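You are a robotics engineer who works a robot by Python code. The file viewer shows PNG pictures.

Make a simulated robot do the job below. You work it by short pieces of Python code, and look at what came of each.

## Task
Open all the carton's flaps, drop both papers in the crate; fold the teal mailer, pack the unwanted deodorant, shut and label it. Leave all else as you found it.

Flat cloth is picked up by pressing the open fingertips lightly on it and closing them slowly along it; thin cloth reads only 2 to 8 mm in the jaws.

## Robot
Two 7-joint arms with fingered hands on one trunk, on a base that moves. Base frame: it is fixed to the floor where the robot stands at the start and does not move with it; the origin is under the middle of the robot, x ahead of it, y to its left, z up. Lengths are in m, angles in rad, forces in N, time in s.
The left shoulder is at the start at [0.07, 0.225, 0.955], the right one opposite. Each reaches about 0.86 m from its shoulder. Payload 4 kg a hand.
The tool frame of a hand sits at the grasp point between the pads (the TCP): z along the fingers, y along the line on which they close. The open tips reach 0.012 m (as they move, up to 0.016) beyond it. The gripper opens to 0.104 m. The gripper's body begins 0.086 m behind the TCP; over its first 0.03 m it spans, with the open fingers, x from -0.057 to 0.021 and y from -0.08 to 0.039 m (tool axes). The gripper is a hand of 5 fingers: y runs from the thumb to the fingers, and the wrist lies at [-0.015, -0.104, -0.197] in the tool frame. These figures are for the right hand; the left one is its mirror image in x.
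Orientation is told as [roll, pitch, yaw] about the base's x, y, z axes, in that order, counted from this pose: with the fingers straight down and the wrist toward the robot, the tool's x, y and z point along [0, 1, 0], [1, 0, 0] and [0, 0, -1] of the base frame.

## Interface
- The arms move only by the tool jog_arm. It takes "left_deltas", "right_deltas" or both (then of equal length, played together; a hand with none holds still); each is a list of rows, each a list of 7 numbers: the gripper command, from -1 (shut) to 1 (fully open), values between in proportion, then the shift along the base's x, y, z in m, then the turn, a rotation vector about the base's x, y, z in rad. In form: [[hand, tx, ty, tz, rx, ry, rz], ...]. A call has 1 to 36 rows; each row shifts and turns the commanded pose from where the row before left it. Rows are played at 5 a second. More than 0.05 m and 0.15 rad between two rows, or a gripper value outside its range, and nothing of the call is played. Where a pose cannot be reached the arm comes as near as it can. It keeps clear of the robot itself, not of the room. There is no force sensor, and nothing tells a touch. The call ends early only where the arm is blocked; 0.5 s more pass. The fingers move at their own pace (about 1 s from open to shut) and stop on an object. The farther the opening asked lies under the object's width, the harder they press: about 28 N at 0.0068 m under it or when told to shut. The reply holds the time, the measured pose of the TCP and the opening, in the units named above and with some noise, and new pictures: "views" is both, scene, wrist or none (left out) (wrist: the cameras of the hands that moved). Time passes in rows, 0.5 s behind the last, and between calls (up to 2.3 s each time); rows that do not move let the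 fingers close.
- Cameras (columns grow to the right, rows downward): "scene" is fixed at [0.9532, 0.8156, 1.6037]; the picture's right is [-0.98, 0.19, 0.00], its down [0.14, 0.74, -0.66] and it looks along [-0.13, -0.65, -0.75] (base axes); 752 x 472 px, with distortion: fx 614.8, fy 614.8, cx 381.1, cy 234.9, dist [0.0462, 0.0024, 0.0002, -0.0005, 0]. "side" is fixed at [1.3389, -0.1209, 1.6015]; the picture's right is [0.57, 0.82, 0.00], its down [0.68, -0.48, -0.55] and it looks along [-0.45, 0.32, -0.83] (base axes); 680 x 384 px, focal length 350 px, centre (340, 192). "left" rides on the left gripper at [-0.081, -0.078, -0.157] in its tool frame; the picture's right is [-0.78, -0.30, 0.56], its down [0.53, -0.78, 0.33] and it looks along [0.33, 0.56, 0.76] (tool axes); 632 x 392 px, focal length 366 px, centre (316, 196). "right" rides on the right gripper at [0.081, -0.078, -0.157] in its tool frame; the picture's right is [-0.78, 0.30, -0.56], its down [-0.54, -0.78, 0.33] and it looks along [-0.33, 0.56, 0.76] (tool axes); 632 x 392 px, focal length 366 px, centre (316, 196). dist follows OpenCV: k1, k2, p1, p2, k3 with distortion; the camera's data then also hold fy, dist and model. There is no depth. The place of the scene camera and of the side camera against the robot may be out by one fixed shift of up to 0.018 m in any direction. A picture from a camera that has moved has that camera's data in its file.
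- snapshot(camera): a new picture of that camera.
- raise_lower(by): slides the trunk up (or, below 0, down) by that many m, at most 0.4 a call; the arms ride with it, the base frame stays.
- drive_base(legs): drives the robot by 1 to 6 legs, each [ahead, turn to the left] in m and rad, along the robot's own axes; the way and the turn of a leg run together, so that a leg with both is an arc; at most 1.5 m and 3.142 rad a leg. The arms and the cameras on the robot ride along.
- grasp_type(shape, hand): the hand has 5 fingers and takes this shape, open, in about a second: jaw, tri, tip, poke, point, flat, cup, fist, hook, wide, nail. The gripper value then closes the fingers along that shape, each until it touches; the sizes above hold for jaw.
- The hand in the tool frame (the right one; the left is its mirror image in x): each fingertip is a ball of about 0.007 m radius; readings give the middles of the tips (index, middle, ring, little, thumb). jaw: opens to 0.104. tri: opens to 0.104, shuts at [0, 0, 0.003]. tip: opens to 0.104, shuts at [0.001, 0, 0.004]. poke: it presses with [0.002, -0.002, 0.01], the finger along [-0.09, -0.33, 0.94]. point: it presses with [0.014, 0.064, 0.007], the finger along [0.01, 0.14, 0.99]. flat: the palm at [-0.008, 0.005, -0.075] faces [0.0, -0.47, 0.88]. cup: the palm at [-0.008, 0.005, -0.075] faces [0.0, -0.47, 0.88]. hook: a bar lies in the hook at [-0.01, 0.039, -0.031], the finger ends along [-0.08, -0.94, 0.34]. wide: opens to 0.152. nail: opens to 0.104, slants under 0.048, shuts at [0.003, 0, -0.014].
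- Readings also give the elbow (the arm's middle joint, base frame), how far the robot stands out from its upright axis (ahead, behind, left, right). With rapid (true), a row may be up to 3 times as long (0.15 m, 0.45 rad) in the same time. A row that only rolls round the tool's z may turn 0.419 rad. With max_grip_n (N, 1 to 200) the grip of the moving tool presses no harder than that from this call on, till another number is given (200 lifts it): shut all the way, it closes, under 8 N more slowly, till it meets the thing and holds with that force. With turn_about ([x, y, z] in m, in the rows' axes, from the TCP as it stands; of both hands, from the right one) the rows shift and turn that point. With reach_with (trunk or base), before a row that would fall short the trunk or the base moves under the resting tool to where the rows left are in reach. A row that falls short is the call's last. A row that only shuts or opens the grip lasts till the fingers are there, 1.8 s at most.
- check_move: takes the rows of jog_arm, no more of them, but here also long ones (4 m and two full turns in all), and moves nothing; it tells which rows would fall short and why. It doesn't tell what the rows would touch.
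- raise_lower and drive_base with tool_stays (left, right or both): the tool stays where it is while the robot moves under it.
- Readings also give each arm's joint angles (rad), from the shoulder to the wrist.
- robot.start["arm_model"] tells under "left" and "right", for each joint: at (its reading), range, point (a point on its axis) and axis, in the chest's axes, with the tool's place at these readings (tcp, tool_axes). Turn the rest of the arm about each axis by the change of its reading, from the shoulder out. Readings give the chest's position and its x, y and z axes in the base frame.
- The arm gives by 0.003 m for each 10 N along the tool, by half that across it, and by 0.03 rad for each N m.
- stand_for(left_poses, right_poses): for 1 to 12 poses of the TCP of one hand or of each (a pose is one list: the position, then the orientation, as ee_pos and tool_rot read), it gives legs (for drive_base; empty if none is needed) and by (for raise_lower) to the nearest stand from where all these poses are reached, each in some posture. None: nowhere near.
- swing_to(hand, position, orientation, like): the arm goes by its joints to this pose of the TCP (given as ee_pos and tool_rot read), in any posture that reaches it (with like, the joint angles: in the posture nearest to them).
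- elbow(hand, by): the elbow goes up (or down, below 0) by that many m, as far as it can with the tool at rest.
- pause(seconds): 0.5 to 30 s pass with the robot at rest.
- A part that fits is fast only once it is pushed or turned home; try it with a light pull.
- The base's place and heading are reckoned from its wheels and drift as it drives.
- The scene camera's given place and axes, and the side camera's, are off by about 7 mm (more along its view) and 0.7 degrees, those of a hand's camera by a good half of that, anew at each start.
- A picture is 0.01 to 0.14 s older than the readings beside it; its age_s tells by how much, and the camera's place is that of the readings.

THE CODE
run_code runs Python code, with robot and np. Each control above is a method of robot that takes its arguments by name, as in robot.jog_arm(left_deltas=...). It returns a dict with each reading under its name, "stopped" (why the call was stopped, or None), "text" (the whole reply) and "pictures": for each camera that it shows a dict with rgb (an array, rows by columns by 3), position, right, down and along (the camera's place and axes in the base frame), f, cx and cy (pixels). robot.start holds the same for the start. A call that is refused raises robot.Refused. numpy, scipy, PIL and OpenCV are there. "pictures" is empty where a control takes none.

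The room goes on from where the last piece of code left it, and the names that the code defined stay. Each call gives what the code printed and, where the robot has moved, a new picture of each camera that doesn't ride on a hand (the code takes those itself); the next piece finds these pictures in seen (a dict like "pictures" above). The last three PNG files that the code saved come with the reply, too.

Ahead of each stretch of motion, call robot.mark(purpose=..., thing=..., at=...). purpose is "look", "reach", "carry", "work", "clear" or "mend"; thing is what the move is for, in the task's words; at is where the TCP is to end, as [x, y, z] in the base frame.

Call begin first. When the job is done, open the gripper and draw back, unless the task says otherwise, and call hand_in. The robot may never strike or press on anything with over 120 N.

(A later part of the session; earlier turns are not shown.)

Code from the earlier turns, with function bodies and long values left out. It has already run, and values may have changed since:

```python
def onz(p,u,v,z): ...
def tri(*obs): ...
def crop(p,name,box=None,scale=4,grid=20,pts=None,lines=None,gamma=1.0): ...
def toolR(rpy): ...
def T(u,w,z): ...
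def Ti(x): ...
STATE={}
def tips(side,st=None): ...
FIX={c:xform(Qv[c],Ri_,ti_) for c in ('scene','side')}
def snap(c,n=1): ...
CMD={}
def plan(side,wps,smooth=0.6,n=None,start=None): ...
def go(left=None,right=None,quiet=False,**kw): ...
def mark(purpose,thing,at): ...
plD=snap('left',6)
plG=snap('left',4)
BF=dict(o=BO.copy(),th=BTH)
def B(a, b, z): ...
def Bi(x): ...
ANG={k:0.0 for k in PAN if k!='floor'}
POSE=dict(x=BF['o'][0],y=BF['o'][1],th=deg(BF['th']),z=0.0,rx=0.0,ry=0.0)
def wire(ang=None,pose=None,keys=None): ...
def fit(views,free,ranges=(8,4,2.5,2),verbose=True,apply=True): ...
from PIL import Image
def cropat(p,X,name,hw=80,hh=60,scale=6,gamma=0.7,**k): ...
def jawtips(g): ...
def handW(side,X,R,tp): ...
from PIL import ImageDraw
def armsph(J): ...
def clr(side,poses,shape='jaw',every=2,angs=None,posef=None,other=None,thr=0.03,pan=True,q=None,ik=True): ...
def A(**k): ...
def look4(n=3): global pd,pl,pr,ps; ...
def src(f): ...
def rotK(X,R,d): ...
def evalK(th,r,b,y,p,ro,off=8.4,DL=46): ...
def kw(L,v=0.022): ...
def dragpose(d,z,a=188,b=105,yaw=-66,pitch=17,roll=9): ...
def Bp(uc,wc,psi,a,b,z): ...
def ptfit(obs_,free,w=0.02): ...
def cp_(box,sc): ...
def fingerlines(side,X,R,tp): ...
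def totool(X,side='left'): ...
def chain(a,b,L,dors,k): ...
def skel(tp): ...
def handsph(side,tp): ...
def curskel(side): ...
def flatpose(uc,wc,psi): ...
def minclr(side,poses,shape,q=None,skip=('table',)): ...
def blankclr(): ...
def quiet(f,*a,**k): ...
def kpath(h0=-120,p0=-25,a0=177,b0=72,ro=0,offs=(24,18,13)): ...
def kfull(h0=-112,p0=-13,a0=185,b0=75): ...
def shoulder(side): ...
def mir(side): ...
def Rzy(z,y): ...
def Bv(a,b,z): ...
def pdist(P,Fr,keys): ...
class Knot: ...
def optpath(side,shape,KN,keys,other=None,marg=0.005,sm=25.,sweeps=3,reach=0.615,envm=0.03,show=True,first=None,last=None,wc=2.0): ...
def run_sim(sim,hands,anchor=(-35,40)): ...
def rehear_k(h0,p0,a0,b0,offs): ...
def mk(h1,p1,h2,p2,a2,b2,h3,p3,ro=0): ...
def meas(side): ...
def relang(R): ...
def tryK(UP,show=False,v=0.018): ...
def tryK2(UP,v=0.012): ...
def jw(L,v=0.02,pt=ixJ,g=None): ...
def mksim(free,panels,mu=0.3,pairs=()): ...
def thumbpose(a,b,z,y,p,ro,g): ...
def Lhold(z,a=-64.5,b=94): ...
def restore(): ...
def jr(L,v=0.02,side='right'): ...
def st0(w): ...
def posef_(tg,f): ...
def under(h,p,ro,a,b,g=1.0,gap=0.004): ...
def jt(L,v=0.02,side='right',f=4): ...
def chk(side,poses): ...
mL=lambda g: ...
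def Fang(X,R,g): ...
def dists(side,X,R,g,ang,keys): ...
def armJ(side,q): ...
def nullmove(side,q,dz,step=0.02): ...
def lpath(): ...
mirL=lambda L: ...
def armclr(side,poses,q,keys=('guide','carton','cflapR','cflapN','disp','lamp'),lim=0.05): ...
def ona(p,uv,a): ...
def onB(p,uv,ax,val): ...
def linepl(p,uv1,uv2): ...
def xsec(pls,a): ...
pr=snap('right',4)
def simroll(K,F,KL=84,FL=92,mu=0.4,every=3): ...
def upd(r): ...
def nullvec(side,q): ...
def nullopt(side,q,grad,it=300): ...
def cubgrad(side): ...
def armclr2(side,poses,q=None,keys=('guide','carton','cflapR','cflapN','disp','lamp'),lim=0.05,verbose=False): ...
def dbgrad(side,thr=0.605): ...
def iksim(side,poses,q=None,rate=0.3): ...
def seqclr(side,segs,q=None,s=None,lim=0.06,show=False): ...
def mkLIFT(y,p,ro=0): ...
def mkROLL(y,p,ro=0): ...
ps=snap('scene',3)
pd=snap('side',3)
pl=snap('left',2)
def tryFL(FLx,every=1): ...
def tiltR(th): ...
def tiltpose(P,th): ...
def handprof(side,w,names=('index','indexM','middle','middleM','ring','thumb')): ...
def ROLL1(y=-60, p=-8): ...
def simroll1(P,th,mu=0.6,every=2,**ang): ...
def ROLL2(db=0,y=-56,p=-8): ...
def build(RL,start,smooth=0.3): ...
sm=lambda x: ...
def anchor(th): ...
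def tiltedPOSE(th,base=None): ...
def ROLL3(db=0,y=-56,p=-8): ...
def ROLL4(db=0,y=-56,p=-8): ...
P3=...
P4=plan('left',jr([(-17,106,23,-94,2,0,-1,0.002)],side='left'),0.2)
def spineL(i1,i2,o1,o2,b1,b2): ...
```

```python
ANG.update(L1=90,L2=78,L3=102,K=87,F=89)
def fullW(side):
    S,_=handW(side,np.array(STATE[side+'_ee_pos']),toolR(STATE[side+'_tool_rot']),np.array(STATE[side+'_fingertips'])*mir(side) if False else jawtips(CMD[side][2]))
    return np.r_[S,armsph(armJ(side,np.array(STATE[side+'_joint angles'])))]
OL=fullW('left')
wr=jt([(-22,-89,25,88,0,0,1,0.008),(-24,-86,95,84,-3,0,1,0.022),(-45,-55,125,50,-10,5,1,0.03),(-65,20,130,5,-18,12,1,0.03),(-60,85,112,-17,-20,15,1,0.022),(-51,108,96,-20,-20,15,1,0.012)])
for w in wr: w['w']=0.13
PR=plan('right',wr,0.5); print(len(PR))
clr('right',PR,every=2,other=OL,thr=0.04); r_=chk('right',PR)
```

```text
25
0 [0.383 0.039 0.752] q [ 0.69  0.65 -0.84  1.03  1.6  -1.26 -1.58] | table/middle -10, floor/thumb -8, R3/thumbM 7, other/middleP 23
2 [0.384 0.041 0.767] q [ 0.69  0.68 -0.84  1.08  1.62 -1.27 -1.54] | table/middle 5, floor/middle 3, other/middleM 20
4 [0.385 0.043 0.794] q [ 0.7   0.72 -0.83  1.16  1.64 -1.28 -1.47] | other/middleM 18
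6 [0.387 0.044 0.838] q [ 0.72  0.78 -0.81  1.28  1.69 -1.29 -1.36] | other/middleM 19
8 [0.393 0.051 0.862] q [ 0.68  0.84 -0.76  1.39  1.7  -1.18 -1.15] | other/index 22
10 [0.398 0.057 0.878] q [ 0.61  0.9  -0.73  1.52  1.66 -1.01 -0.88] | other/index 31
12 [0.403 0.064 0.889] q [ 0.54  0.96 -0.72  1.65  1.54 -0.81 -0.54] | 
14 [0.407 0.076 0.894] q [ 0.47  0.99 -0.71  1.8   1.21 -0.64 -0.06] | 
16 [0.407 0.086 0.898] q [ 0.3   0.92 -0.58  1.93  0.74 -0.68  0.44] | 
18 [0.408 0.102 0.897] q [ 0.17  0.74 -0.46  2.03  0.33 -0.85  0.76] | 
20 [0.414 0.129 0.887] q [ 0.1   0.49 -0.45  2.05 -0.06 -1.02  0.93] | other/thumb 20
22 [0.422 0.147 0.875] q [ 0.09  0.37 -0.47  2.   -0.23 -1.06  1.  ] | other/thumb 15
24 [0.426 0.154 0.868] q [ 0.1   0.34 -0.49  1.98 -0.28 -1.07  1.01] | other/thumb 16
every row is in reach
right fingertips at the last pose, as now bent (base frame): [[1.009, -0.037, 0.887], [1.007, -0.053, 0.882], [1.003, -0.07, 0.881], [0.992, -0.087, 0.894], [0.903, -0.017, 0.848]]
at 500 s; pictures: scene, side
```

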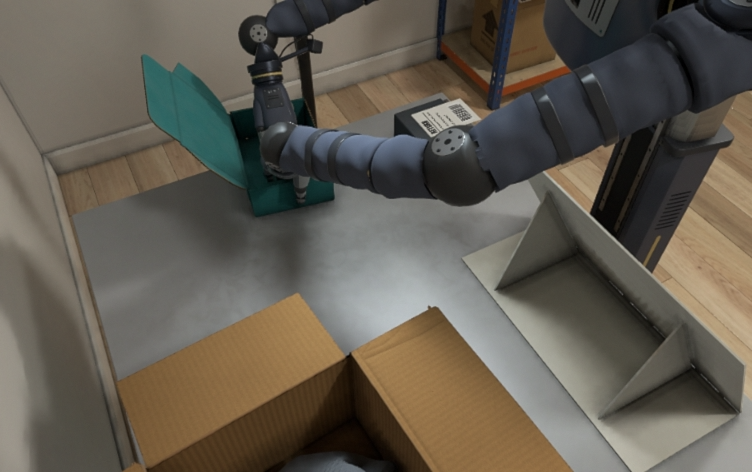

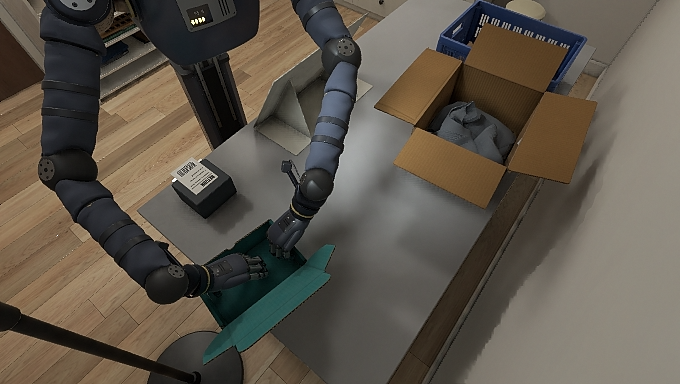

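```python
mark('reach','teal mailer: top of the left wall',PR[-1][0])
go(right=PR)
look4(4)
fit([ps,pd],['x','y','th','K','F','lid'],ranges=(8,4,2.5,2))
for s in ('left','right'): print(s,relang(CMD[s][1]),np.round([Bi(t) for t in tips(s)],1).tolist())
print(1000*(np.array(STATE['left_ee_pos'])-CMD['left'][0]))
crop(pl,'c.png',(230,100,480,320),scale=4.5,grid=10,gamma=0.5,pts=tips('right')[4:5],lines=wire(keys=['L1','L2']))
crop(pr,'a.png',None,scale=2,grid=20,gamma=0.5)
cropat(pd,B(0,50,40),'b.png',80,70,6,lines=wire(keys=['L1','F','R1','lid']))
```

```text
right at T [0.4248 0.1544 0.8676] err mm [-1.2 -0.3 -0.7] rot err [ 0.008 -0.001 -0.001] gap 0.0955 elbow [-0.036  0.084  0.923] q [0.073, 0.314, -0.461, 1.99, -0.279, -1.058, 0.988]
t 505.5 chest z 1.2397
n {'floor': 37, 'F': 35, 'K': 25, 'FL': 6, 'KL': 10, 'L1': 50, 'R1': 42, 'R2': 36, 'lid': 9, 'DL': 65, 'DR': 59, 'tuck': 79, 'L2': 8} med res 0.24
{'x': 0.971, 'y': -0.1227, 'th': 7.9, 'K': 88.0, 'F': 87.9, 'lid': -31.6} centre T [0.4147 0.0602 0.    ]
left [-95.3   2.   -0. ] [[-19.0, 104.5, 23.9], [-2.6, 103.7, 25.7], [12.8, 103.3, 28.1], [29.2, 99.7, 38.6], [-13.7, 122.9, 26.6]]
right [-21.3 -20.   15. ] [[50.1, 80.5, 135.8], [45.3, 65.1, 131.2], [39.9, 48.2, 130.7], [26.7, 32.7, 143.1], [-56.3, 115.1, 96.4]]
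[ 1.9879 -2.6648  0.7581]
at 509 s; pictures: scene, side, c.png, a.png, b.png
```

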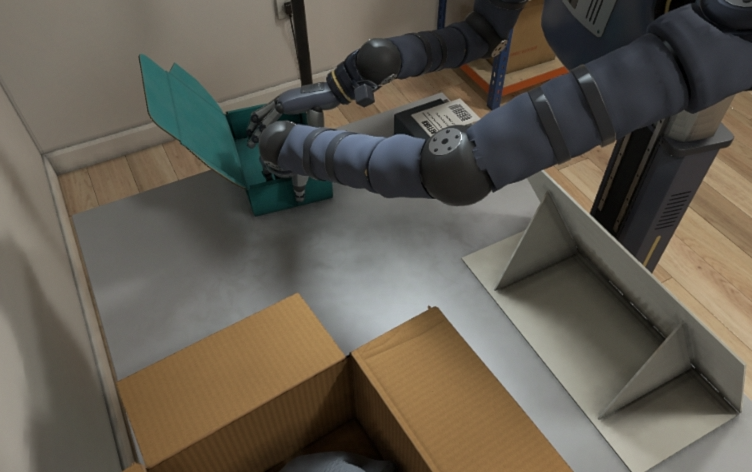

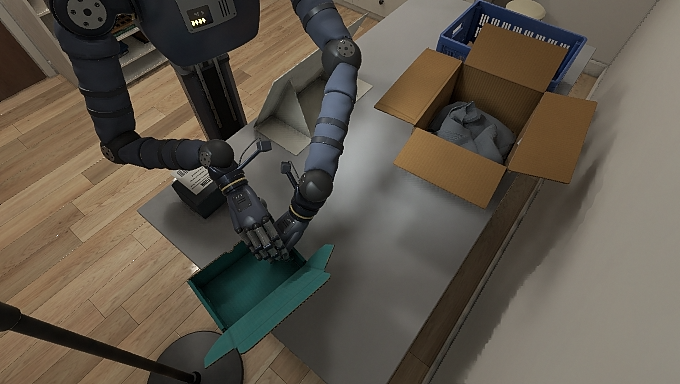

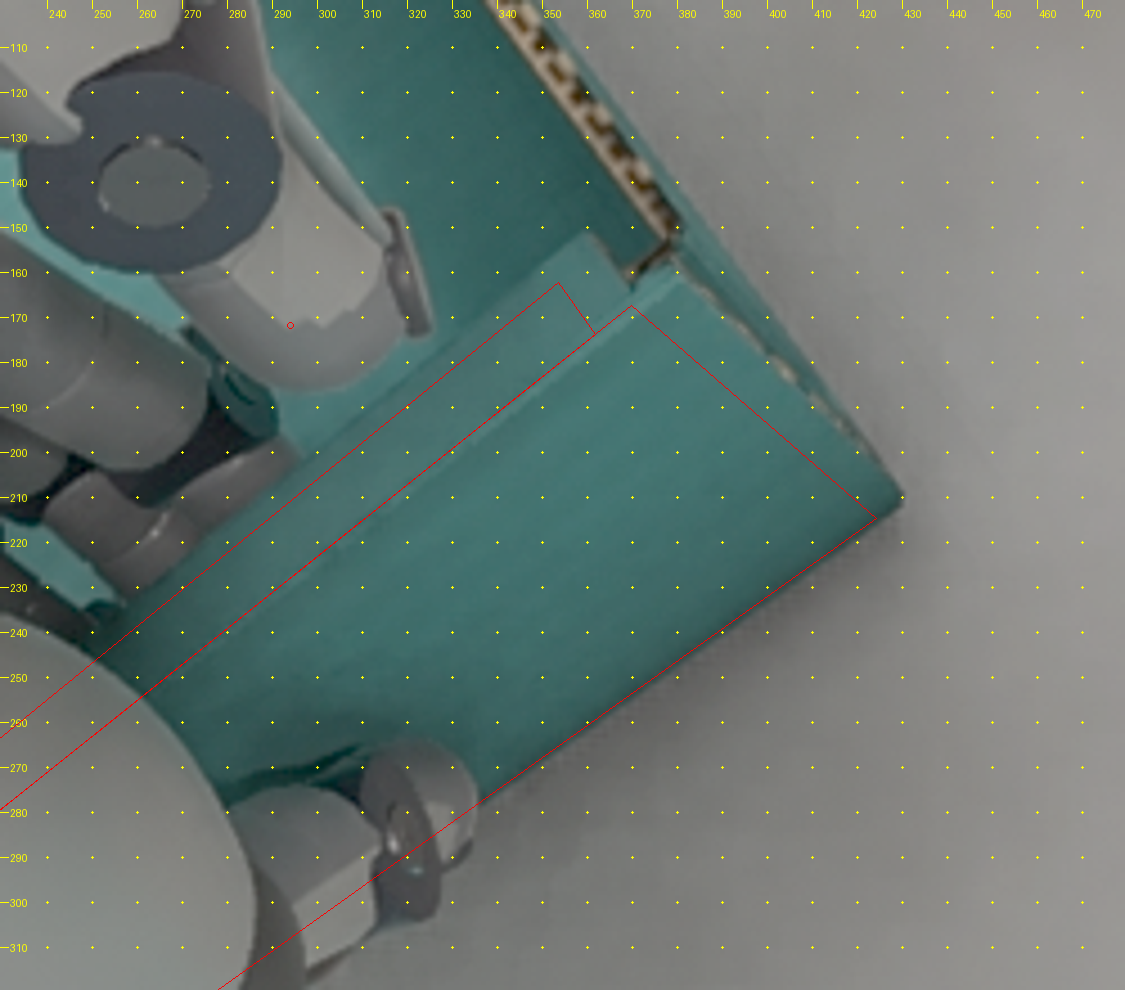

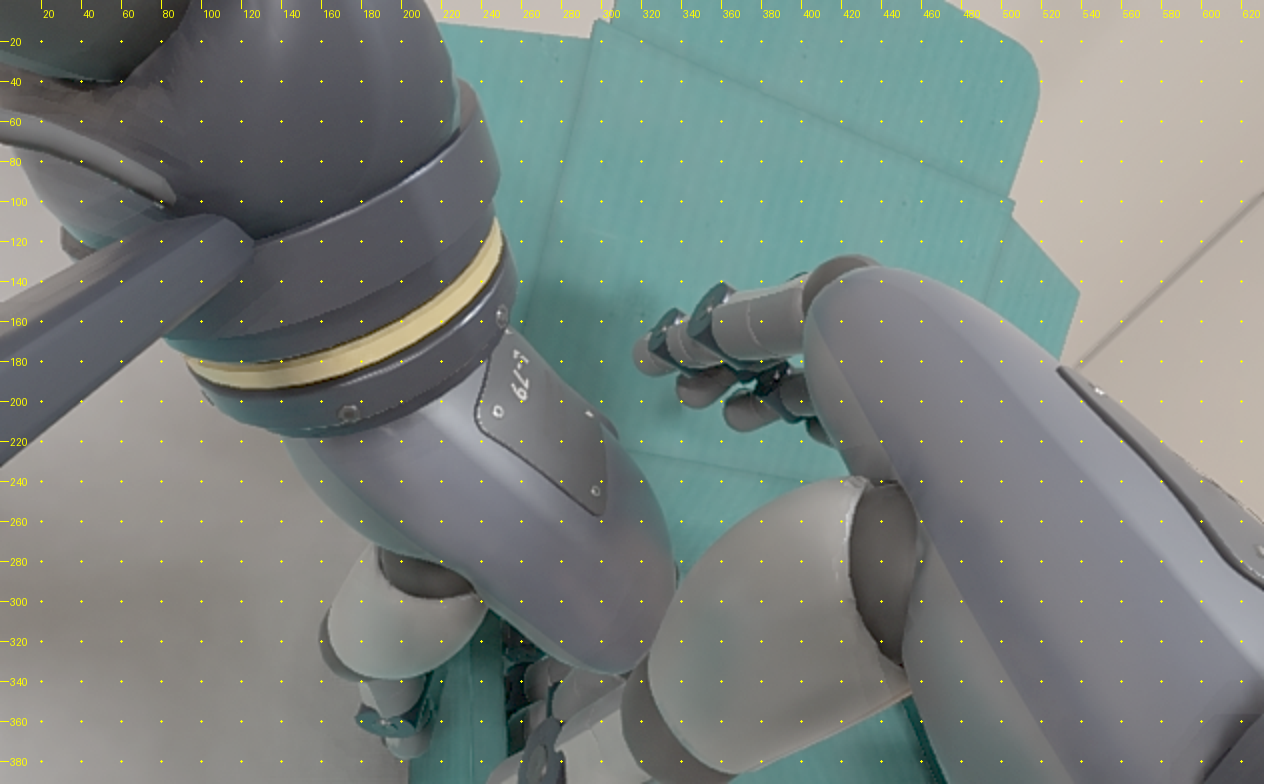

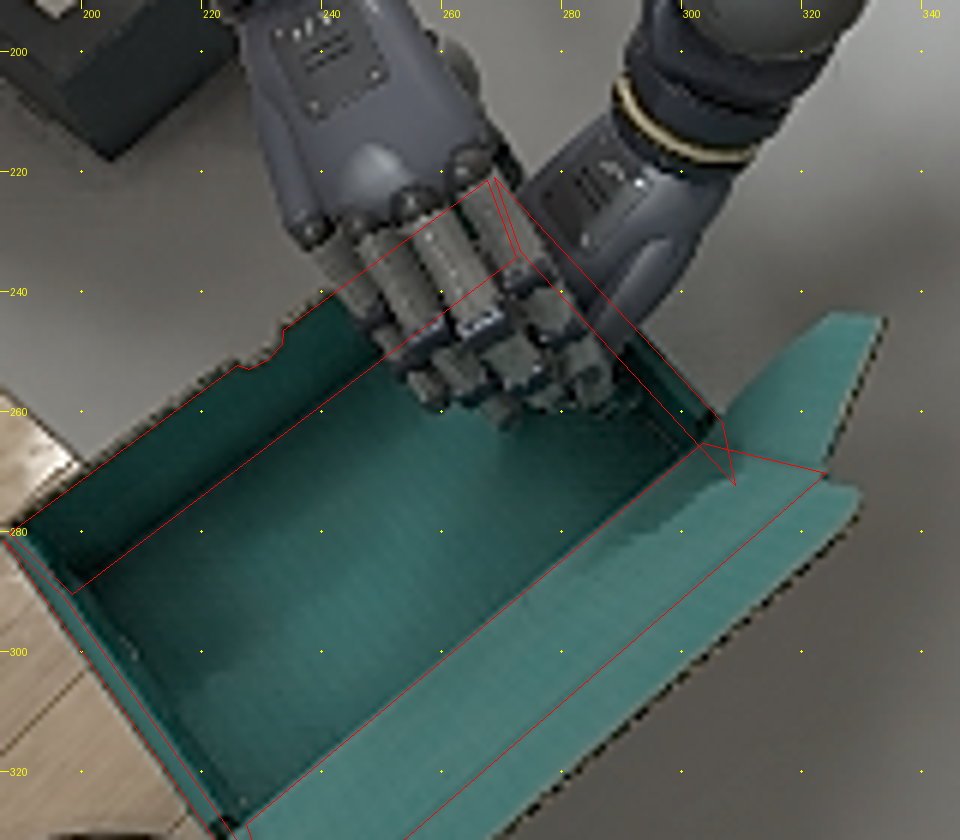

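```python
mark('work','teal mailer: press the left wall\'s top down',CMD['left'][0])
go(left=[tuple(CMD['left'])],max_grip_n=14)
wr=jt([(-49,111,87,-21,-20,15,1,0.005),(-49,111,80,-21,-20,15,1,0.004),(-48.5,108.5,62,-21,-20,15,1,0.004)])
PR=plan('right',wr,0.2); print(len(PR)); clr('right',PR[-1:],other=fullW('left'))
mark('work','teal mailer: press the left wall\'s top down',PR[-1][0])
go(right=PR+[PR[-1]]*2)
look4(4)
for s in ('left','right'): print(s,np.round([Bi(t) for t in tips(s)],1).tolist())
crop(pl,'c.png',(230,100,480,320),scale=4.5,grid=10,gamma=0.5)
cropat(pd,B(0,50,40),'b.png',80,70,6)
```

```text
left at T [0.4172 0.1776 0.7797] err mm [-0.8 -2.8  2.5] rot err [ 0.007  0.007 -0.002] gap 0.0103 elbow [0.326 0.526 1.094] q [1.105, -0.031, -1.646, 0.843, 1.754, -0.792, -0.925]
t 510.0 chest z 1.2396
10
0 [0.431 0.147 0.834] q [ 0.07  0.32 -0.46  1.88 -0.3  -0.95  1.02] | FL/thumb -5, L1/thumb -2, L2/thumb -7, L3/thumb -8, other/cam 5
right at T [0.4284 0.1495 0.8484] err mm [-3.8  1.8 14.1] rot err [0.022 0.029 0.002] gap 0.0919 elbow [-0.034  0.075  0.93 ] q [0.087, 0.337, -0.464, 1.92, -0.234, -1.007, 1.005]
t 513.0 chest z 1.2416
left [[-23.6, 106.5, 24.0], [-5.7, 107.1, 26.3], [8.9, 104.5, 28.9], [25.7, 106.0, 39.6], [-14.4, 126.6, 26.1]]
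right [[54.9, 76.3, 114.9], [50.2, 60.9, 110.1], [44.8, 44.0, 109.4], [32.2, 28.2, 121.9], [-51.1, 111.6, 79.3]]
at 515 s; pictures: scene, side, c.png, b.png
```

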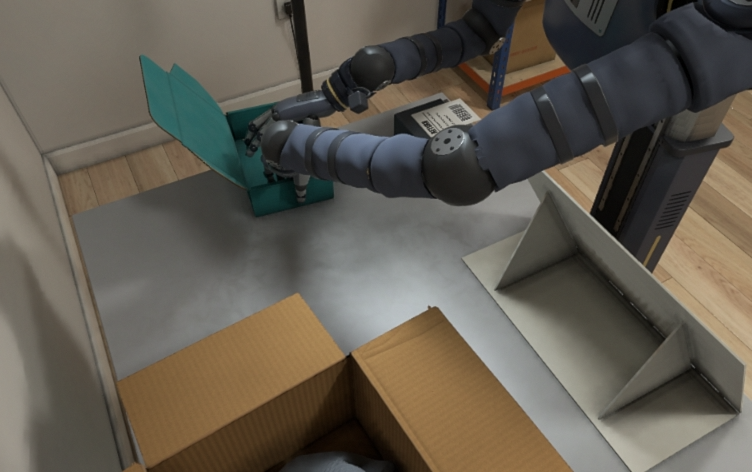

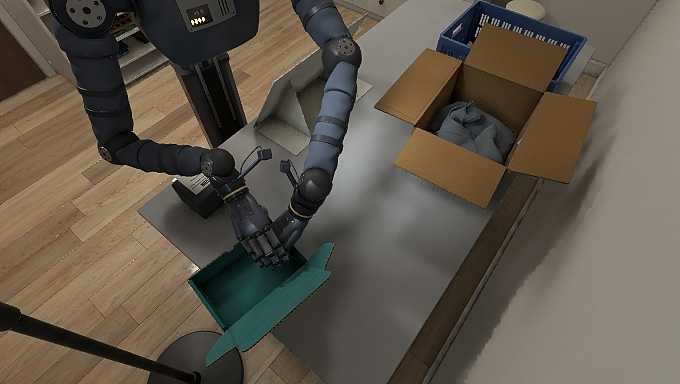

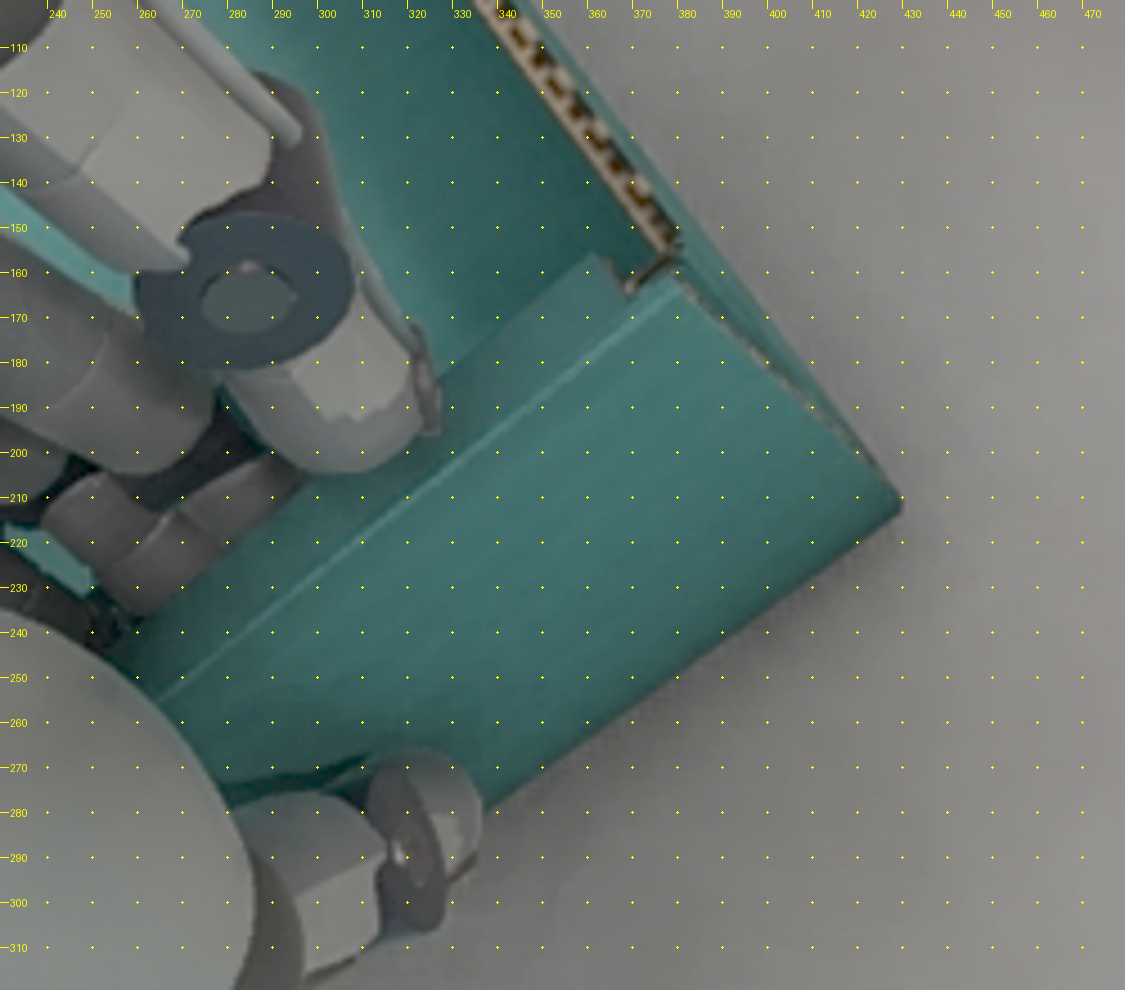

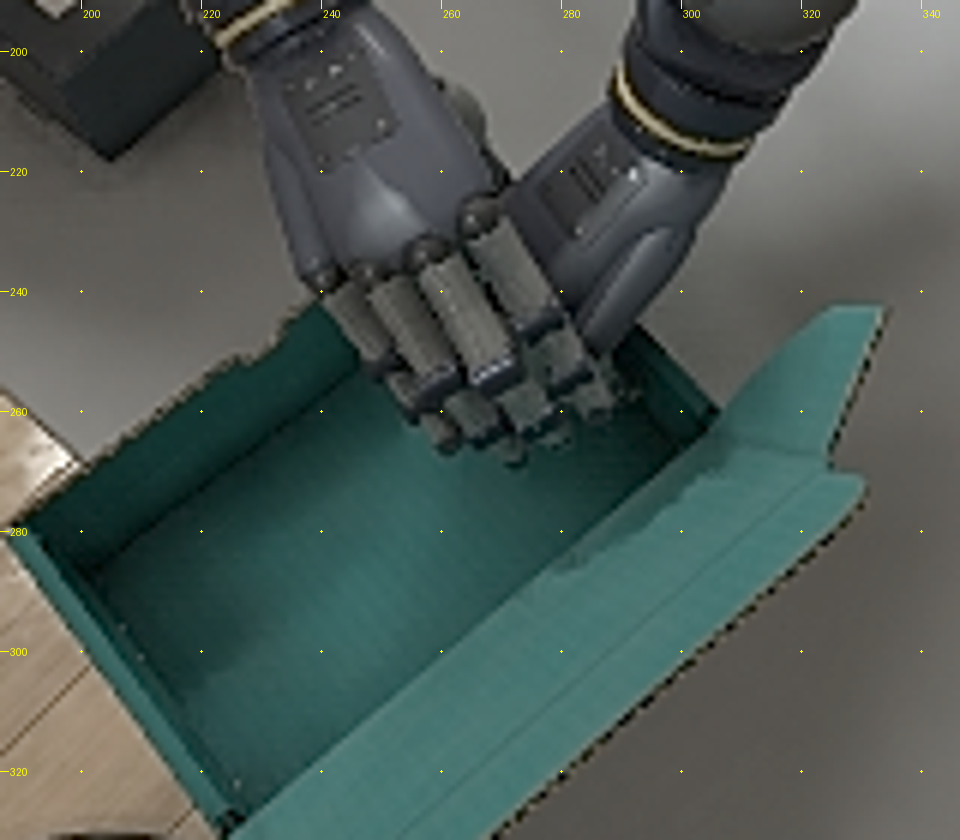

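```python
PR=plan('right',jt([(-50,111,80,-21,-20,15,1,0.008),(-54,108,97,-21,-20,15,1,0.008)]),0.3)
mark('work','teal mailer: test the left wall',PR[-1][0])
go(right=PR)
X,R,g=CMD['left']
go(left=[(X,R,-0.7),(X,R,-0.45),(X,R,-0.45),(X,R,-0.45)],max_grip_n=200)
look4(4)
fit([ps,pd],['x','y','th','K','F','lid'],ranges=(5,2.5,2))
for s in ('left','right'): print(s,relang(CMD[s][1]),np.round([Bi(t) for t in tips(s)],1).tolist())
crop(pl,'c.png',(230,100,480,320),scale=4.5,grid=10,gamma=0.5)
cropat(pd,B(0,50,40),'b.png',80,70,6,lines=wire(A(L2=90,L3=90),keys=['L3']))
crop(pr,'a.png',(140,280,320,392),scale=6,grid=10,gamma=0.5)
```

```text
right at T [0.4243 0.1467 0.8705] err mm [-1.5 -0.8  1.2] rot err [ 0.004  0.    -0.005] gap 0.1012 elbow [-0.035  0.075  0.93 ] q [0.075, 0.337, -0.454, 1.99, -0.26, -1.051, 0.988]
t 516.9 chest z 1.2432
left at T [0.4183 0.1778 0.7793] err mm [ 0.2 -2.3  2.1] rot err [ 0.006  0.004 -0.002] gap 0.0251 elbow [0.327 0.525 1.092] q [1.105, -0.031, -1.644, 0.843, 1.752, -0.792, -0.927]
t 519.1 chest z 1.2432
n {'floor': 36, 'F': 33, 'K': 25, 'FL': 6, 'KL': 10, 'L1': 49, 'R1': 39, 'R2': 32, 'lid': 11, 'DL': 64, 'DR': 59, 'tuck': 83, 'FR': 1, 'L2': 9} med res 0.23
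{'x': 0.9703, 'y': -0.1202, 'th': 8.3, 'K': 87.9, 'F': 88.0, 'lid': -31.2} centre T [0.4148 0.0628 0.    ]
left [-95.7   2.    0. ] [[-21.1, 93.9, 24.3], [-4.4, 92.3, 24.7], [11.5, 90.9, 28.8], [25.6, 85.7, 39.6], [-11.6, 136.4, 26.7]]
right [-21.4 -20.   15. ] [[51.7, 70.4, 138.4], [46.9, 54.9, 133.8], [41.3, 38.1, 133.4], [28.1, 22.7, 145.9], [-54.4, 105.6, 98.3]]
at 519 s; pictures: scene, side, c.png, b.png, a.png
```

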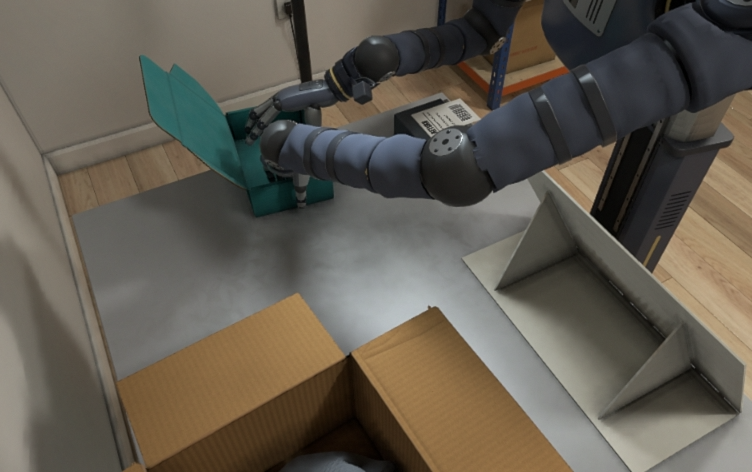

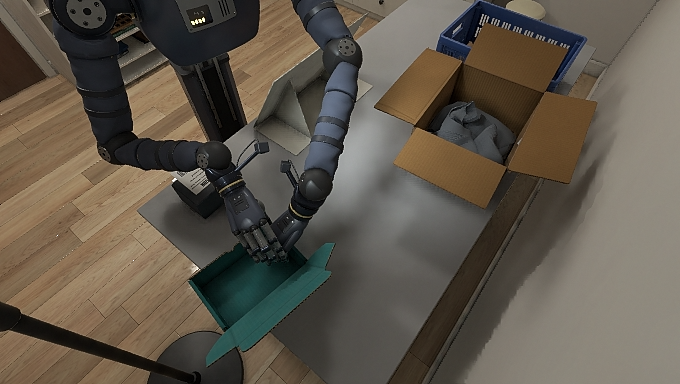

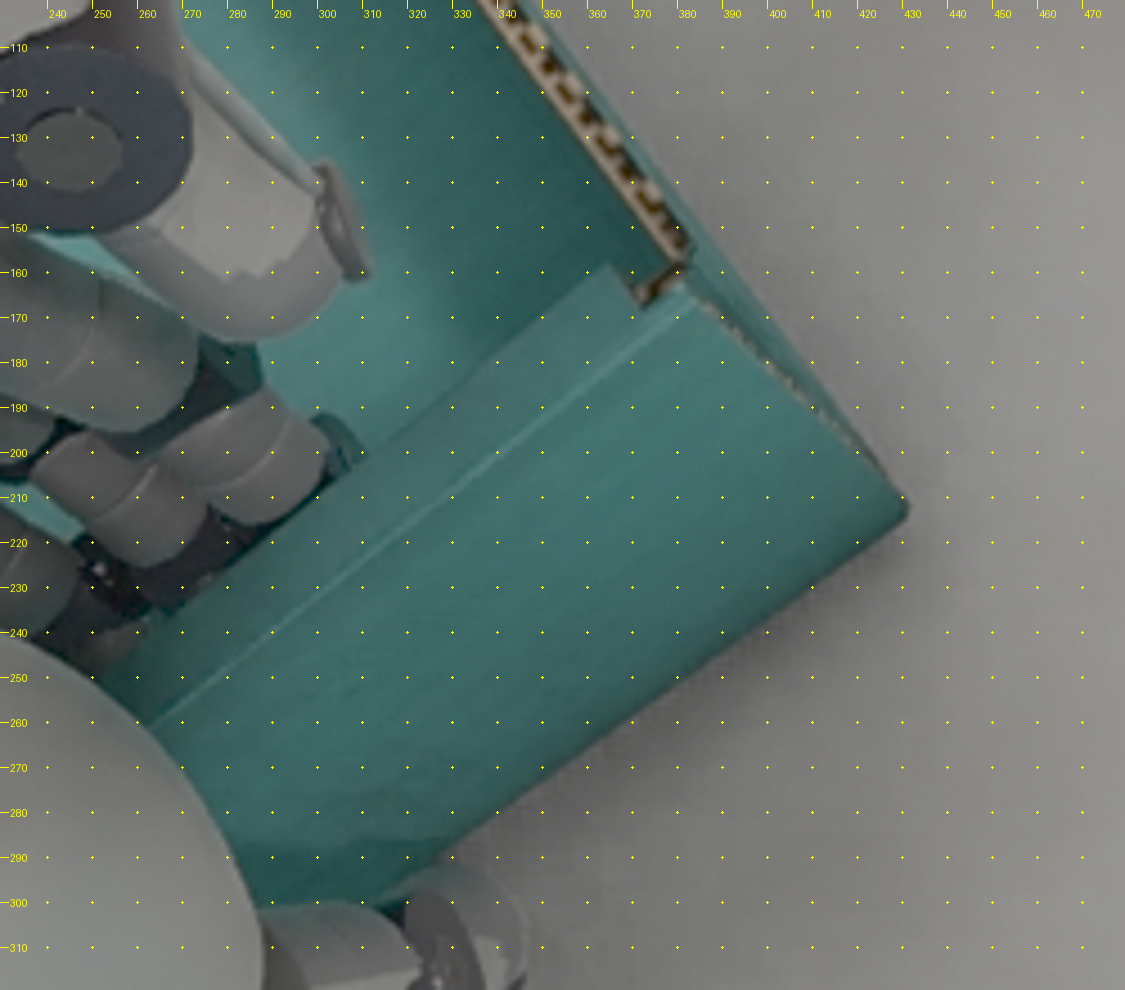

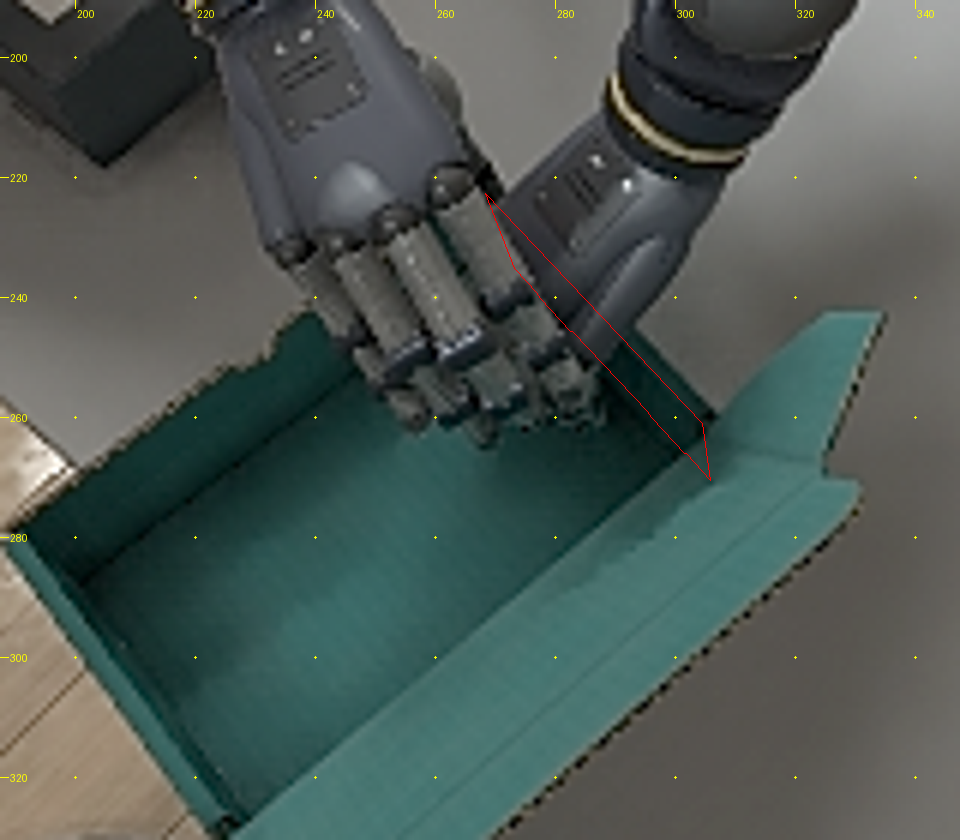

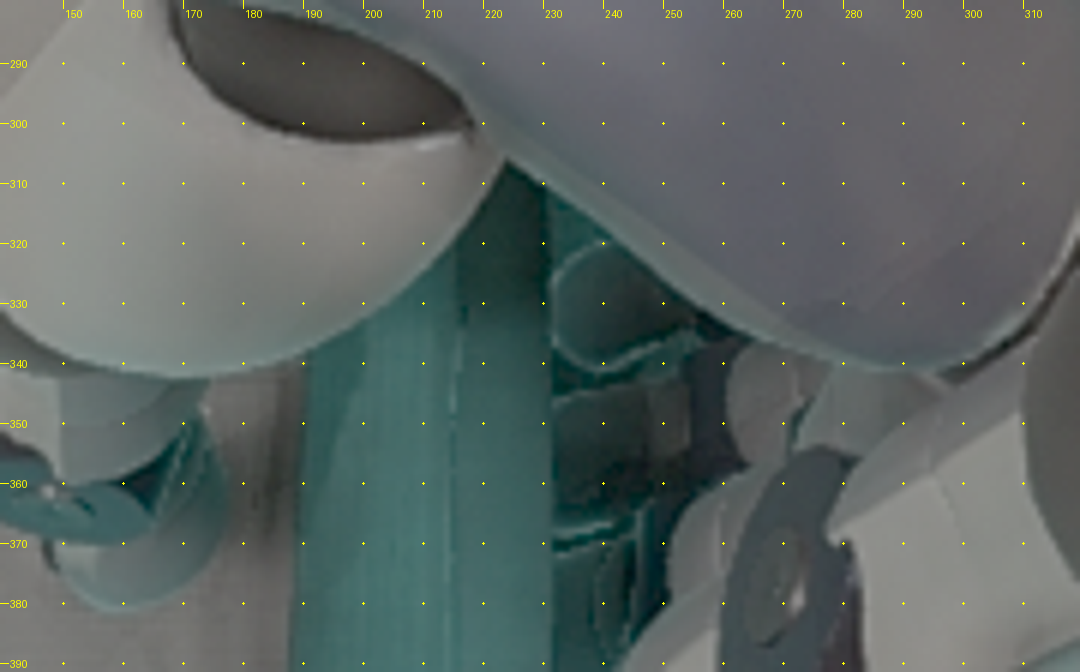

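```python
ANG.update(L1=90,L2=90,L3=90,FL=90,KL=90)
POSE_now=dict(POSE); BF_now={k:(v.copy() if hasattr(v,'copy') else v) for k,v in BF.items()}
pd=snap('side',12); ps=snap('scene',6)
crop(pd,'a.png',(410,70,550,190),scale=8,grid=10,gamma=0.55,pts=[T(0.54,0.91,0.775),T(0.66,0.91,0.775)])
crop(ps,'b.png',(100,280,600,472),scale=2.4,grid=20,gamma=0.7)
print('side cam T',Ti(pd['position']),'scene cam T',Ti(ps['position']))
import glob,os
print(sorted(glob.glob('*.png'),key=os.path.getmtime)[:60])
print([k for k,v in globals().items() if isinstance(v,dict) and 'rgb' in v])
```

```text
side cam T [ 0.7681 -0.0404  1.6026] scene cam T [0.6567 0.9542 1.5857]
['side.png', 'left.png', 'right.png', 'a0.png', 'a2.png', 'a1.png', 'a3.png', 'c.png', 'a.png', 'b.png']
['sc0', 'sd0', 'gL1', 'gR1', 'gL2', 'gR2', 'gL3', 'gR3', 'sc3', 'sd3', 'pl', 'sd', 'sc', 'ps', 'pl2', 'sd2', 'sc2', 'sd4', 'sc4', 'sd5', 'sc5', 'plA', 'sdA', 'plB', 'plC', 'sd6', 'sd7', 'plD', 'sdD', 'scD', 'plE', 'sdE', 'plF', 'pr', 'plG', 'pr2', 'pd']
at 519 s; pictures: a.png, b.png
```

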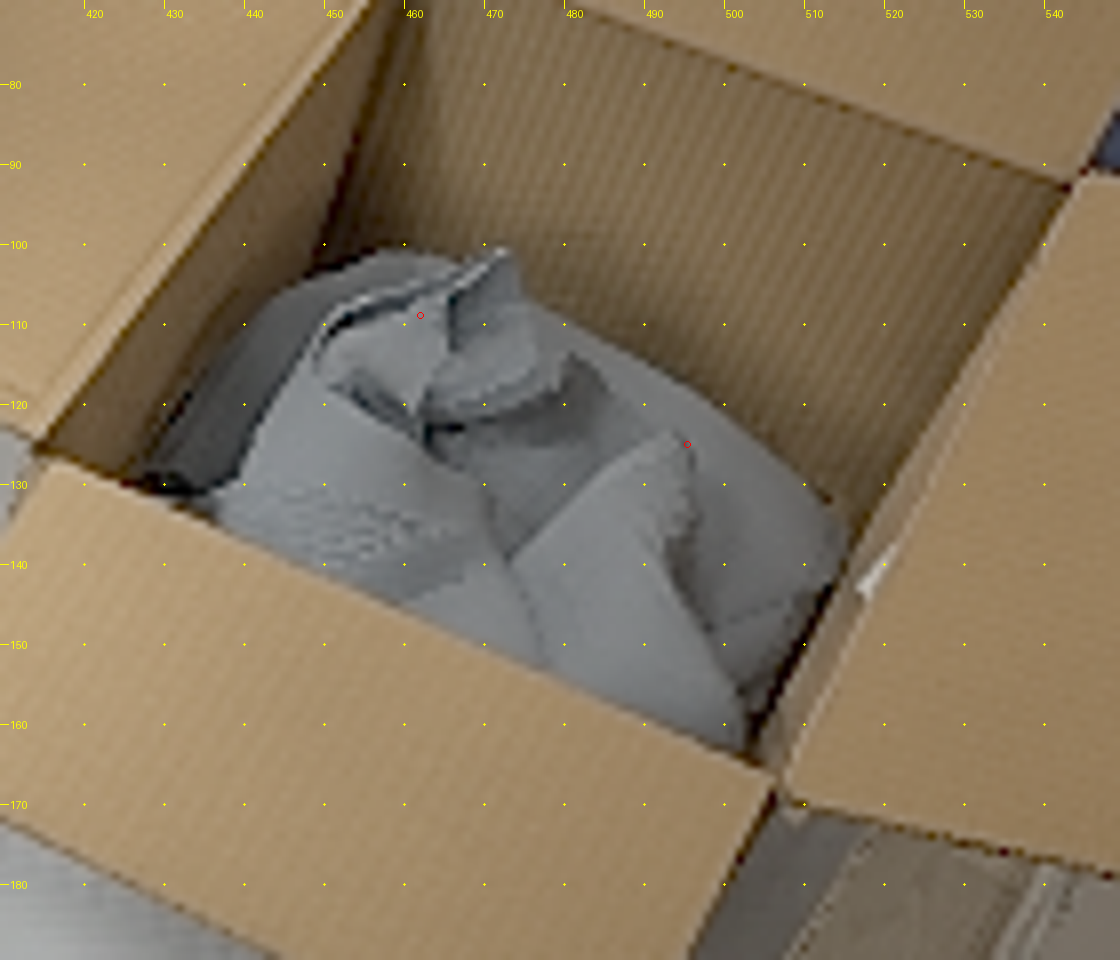

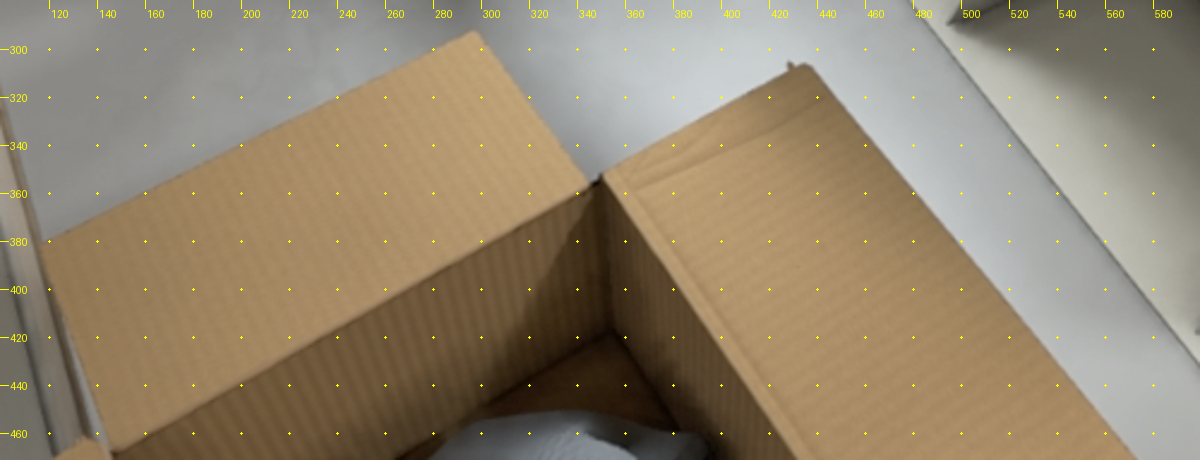

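```python
names=['plA','plB','plC','plD','plE','plF','plG','pl2']
ims=[]
for n_ in names:
    p=globals()[n_]; im=Image.fromarray((255*(p['rgb']/255.)**0.6).astype(np.uint8)); d=ImageDraw.Draw(im); d.text((5,5),n_+' '+str(Ti(p['position']).round(3)),fill=(255,255,0)); ims.append(im)
for k in range(2):
    M=Image.new('RGB',(632*2,392*2))
    for i,im in enumerate(ims[4*k:4*k+4]): M.paste(im,((i%2)*632,(i//2)*392))
    M.save('ab'[k]+'.png')
```

```text
at 519 s; pictures: a.png, b.png
```

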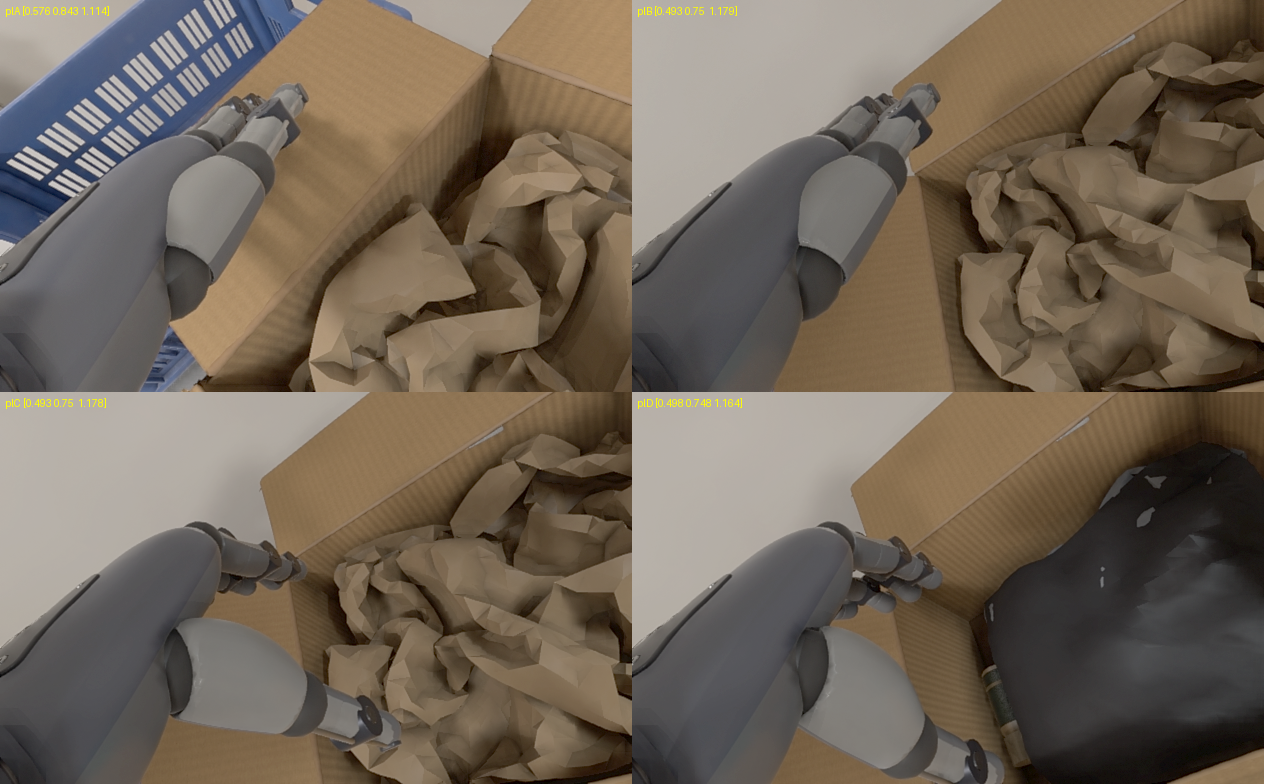

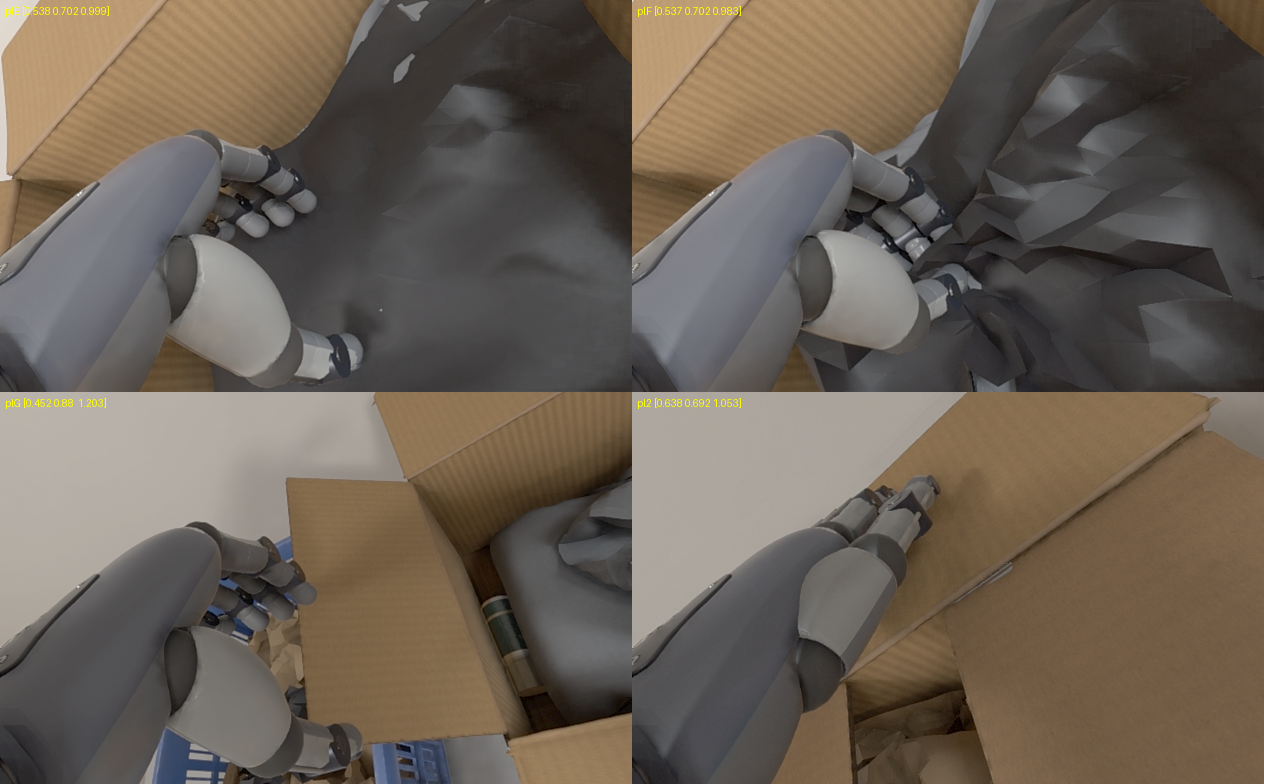

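```python
crop(plG,'a.png',(430,130,632,370),scale=4.2,grid=10,gamma=0.5)
crop(plD,'b.png',(310,210,450,392),scale=5.5,grid=10,gamma=0.5)
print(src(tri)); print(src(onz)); print(plG['position'],plD['position']); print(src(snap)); print(FIX)
```

```text
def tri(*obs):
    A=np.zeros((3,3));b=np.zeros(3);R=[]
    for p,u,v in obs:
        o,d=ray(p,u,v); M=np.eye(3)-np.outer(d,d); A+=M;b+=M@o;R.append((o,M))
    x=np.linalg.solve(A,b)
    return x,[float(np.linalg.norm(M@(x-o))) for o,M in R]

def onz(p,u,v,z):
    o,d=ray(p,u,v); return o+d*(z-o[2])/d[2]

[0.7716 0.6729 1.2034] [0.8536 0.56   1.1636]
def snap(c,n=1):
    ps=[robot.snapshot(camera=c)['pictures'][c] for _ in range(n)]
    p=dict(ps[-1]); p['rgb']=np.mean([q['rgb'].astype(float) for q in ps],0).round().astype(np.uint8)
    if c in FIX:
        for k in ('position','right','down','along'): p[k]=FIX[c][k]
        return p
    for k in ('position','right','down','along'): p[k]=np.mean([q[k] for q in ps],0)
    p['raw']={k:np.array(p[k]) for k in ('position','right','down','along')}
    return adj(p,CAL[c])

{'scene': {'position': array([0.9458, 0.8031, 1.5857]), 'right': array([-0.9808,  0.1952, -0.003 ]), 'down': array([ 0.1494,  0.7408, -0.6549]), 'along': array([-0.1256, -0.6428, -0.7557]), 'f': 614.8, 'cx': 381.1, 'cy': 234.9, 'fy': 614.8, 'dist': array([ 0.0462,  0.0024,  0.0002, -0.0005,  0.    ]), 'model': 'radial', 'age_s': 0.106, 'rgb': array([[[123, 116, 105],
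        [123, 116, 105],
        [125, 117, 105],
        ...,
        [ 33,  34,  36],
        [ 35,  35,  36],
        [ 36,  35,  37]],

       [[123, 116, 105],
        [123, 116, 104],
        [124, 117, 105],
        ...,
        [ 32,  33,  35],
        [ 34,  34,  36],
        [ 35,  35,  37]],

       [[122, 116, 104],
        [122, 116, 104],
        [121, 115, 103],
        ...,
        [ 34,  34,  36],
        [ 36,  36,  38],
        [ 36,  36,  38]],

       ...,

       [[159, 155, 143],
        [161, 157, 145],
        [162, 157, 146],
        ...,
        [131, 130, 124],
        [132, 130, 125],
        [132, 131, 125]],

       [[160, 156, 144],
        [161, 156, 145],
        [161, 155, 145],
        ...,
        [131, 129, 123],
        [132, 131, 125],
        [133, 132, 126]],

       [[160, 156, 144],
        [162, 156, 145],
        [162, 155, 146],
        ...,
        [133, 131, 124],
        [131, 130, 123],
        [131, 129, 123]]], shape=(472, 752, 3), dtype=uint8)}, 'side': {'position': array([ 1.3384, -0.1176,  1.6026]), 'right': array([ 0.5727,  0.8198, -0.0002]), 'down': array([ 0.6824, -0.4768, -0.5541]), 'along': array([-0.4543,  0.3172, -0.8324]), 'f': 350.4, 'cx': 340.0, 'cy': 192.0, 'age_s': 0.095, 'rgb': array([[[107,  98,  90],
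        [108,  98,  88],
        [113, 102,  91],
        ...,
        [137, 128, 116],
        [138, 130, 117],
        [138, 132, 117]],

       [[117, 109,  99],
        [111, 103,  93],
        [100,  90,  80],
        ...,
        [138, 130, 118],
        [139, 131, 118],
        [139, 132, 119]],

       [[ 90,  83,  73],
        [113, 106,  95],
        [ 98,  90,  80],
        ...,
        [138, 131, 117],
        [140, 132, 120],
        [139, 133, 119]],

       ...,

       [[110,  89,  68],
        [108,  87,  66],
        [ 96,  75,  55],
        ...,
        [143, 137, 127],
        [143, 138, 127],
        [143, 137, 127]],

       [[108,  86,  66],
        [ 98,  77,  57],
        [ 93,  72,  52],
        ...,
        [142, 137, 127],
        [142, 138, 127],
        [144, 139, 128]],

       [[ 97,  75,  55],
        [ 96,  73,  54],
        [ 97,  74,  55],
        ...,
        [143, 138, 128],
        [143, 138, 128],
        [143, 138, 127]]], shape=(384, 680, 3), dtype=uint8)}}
at 519 s; pictures: a.png, b.png
```

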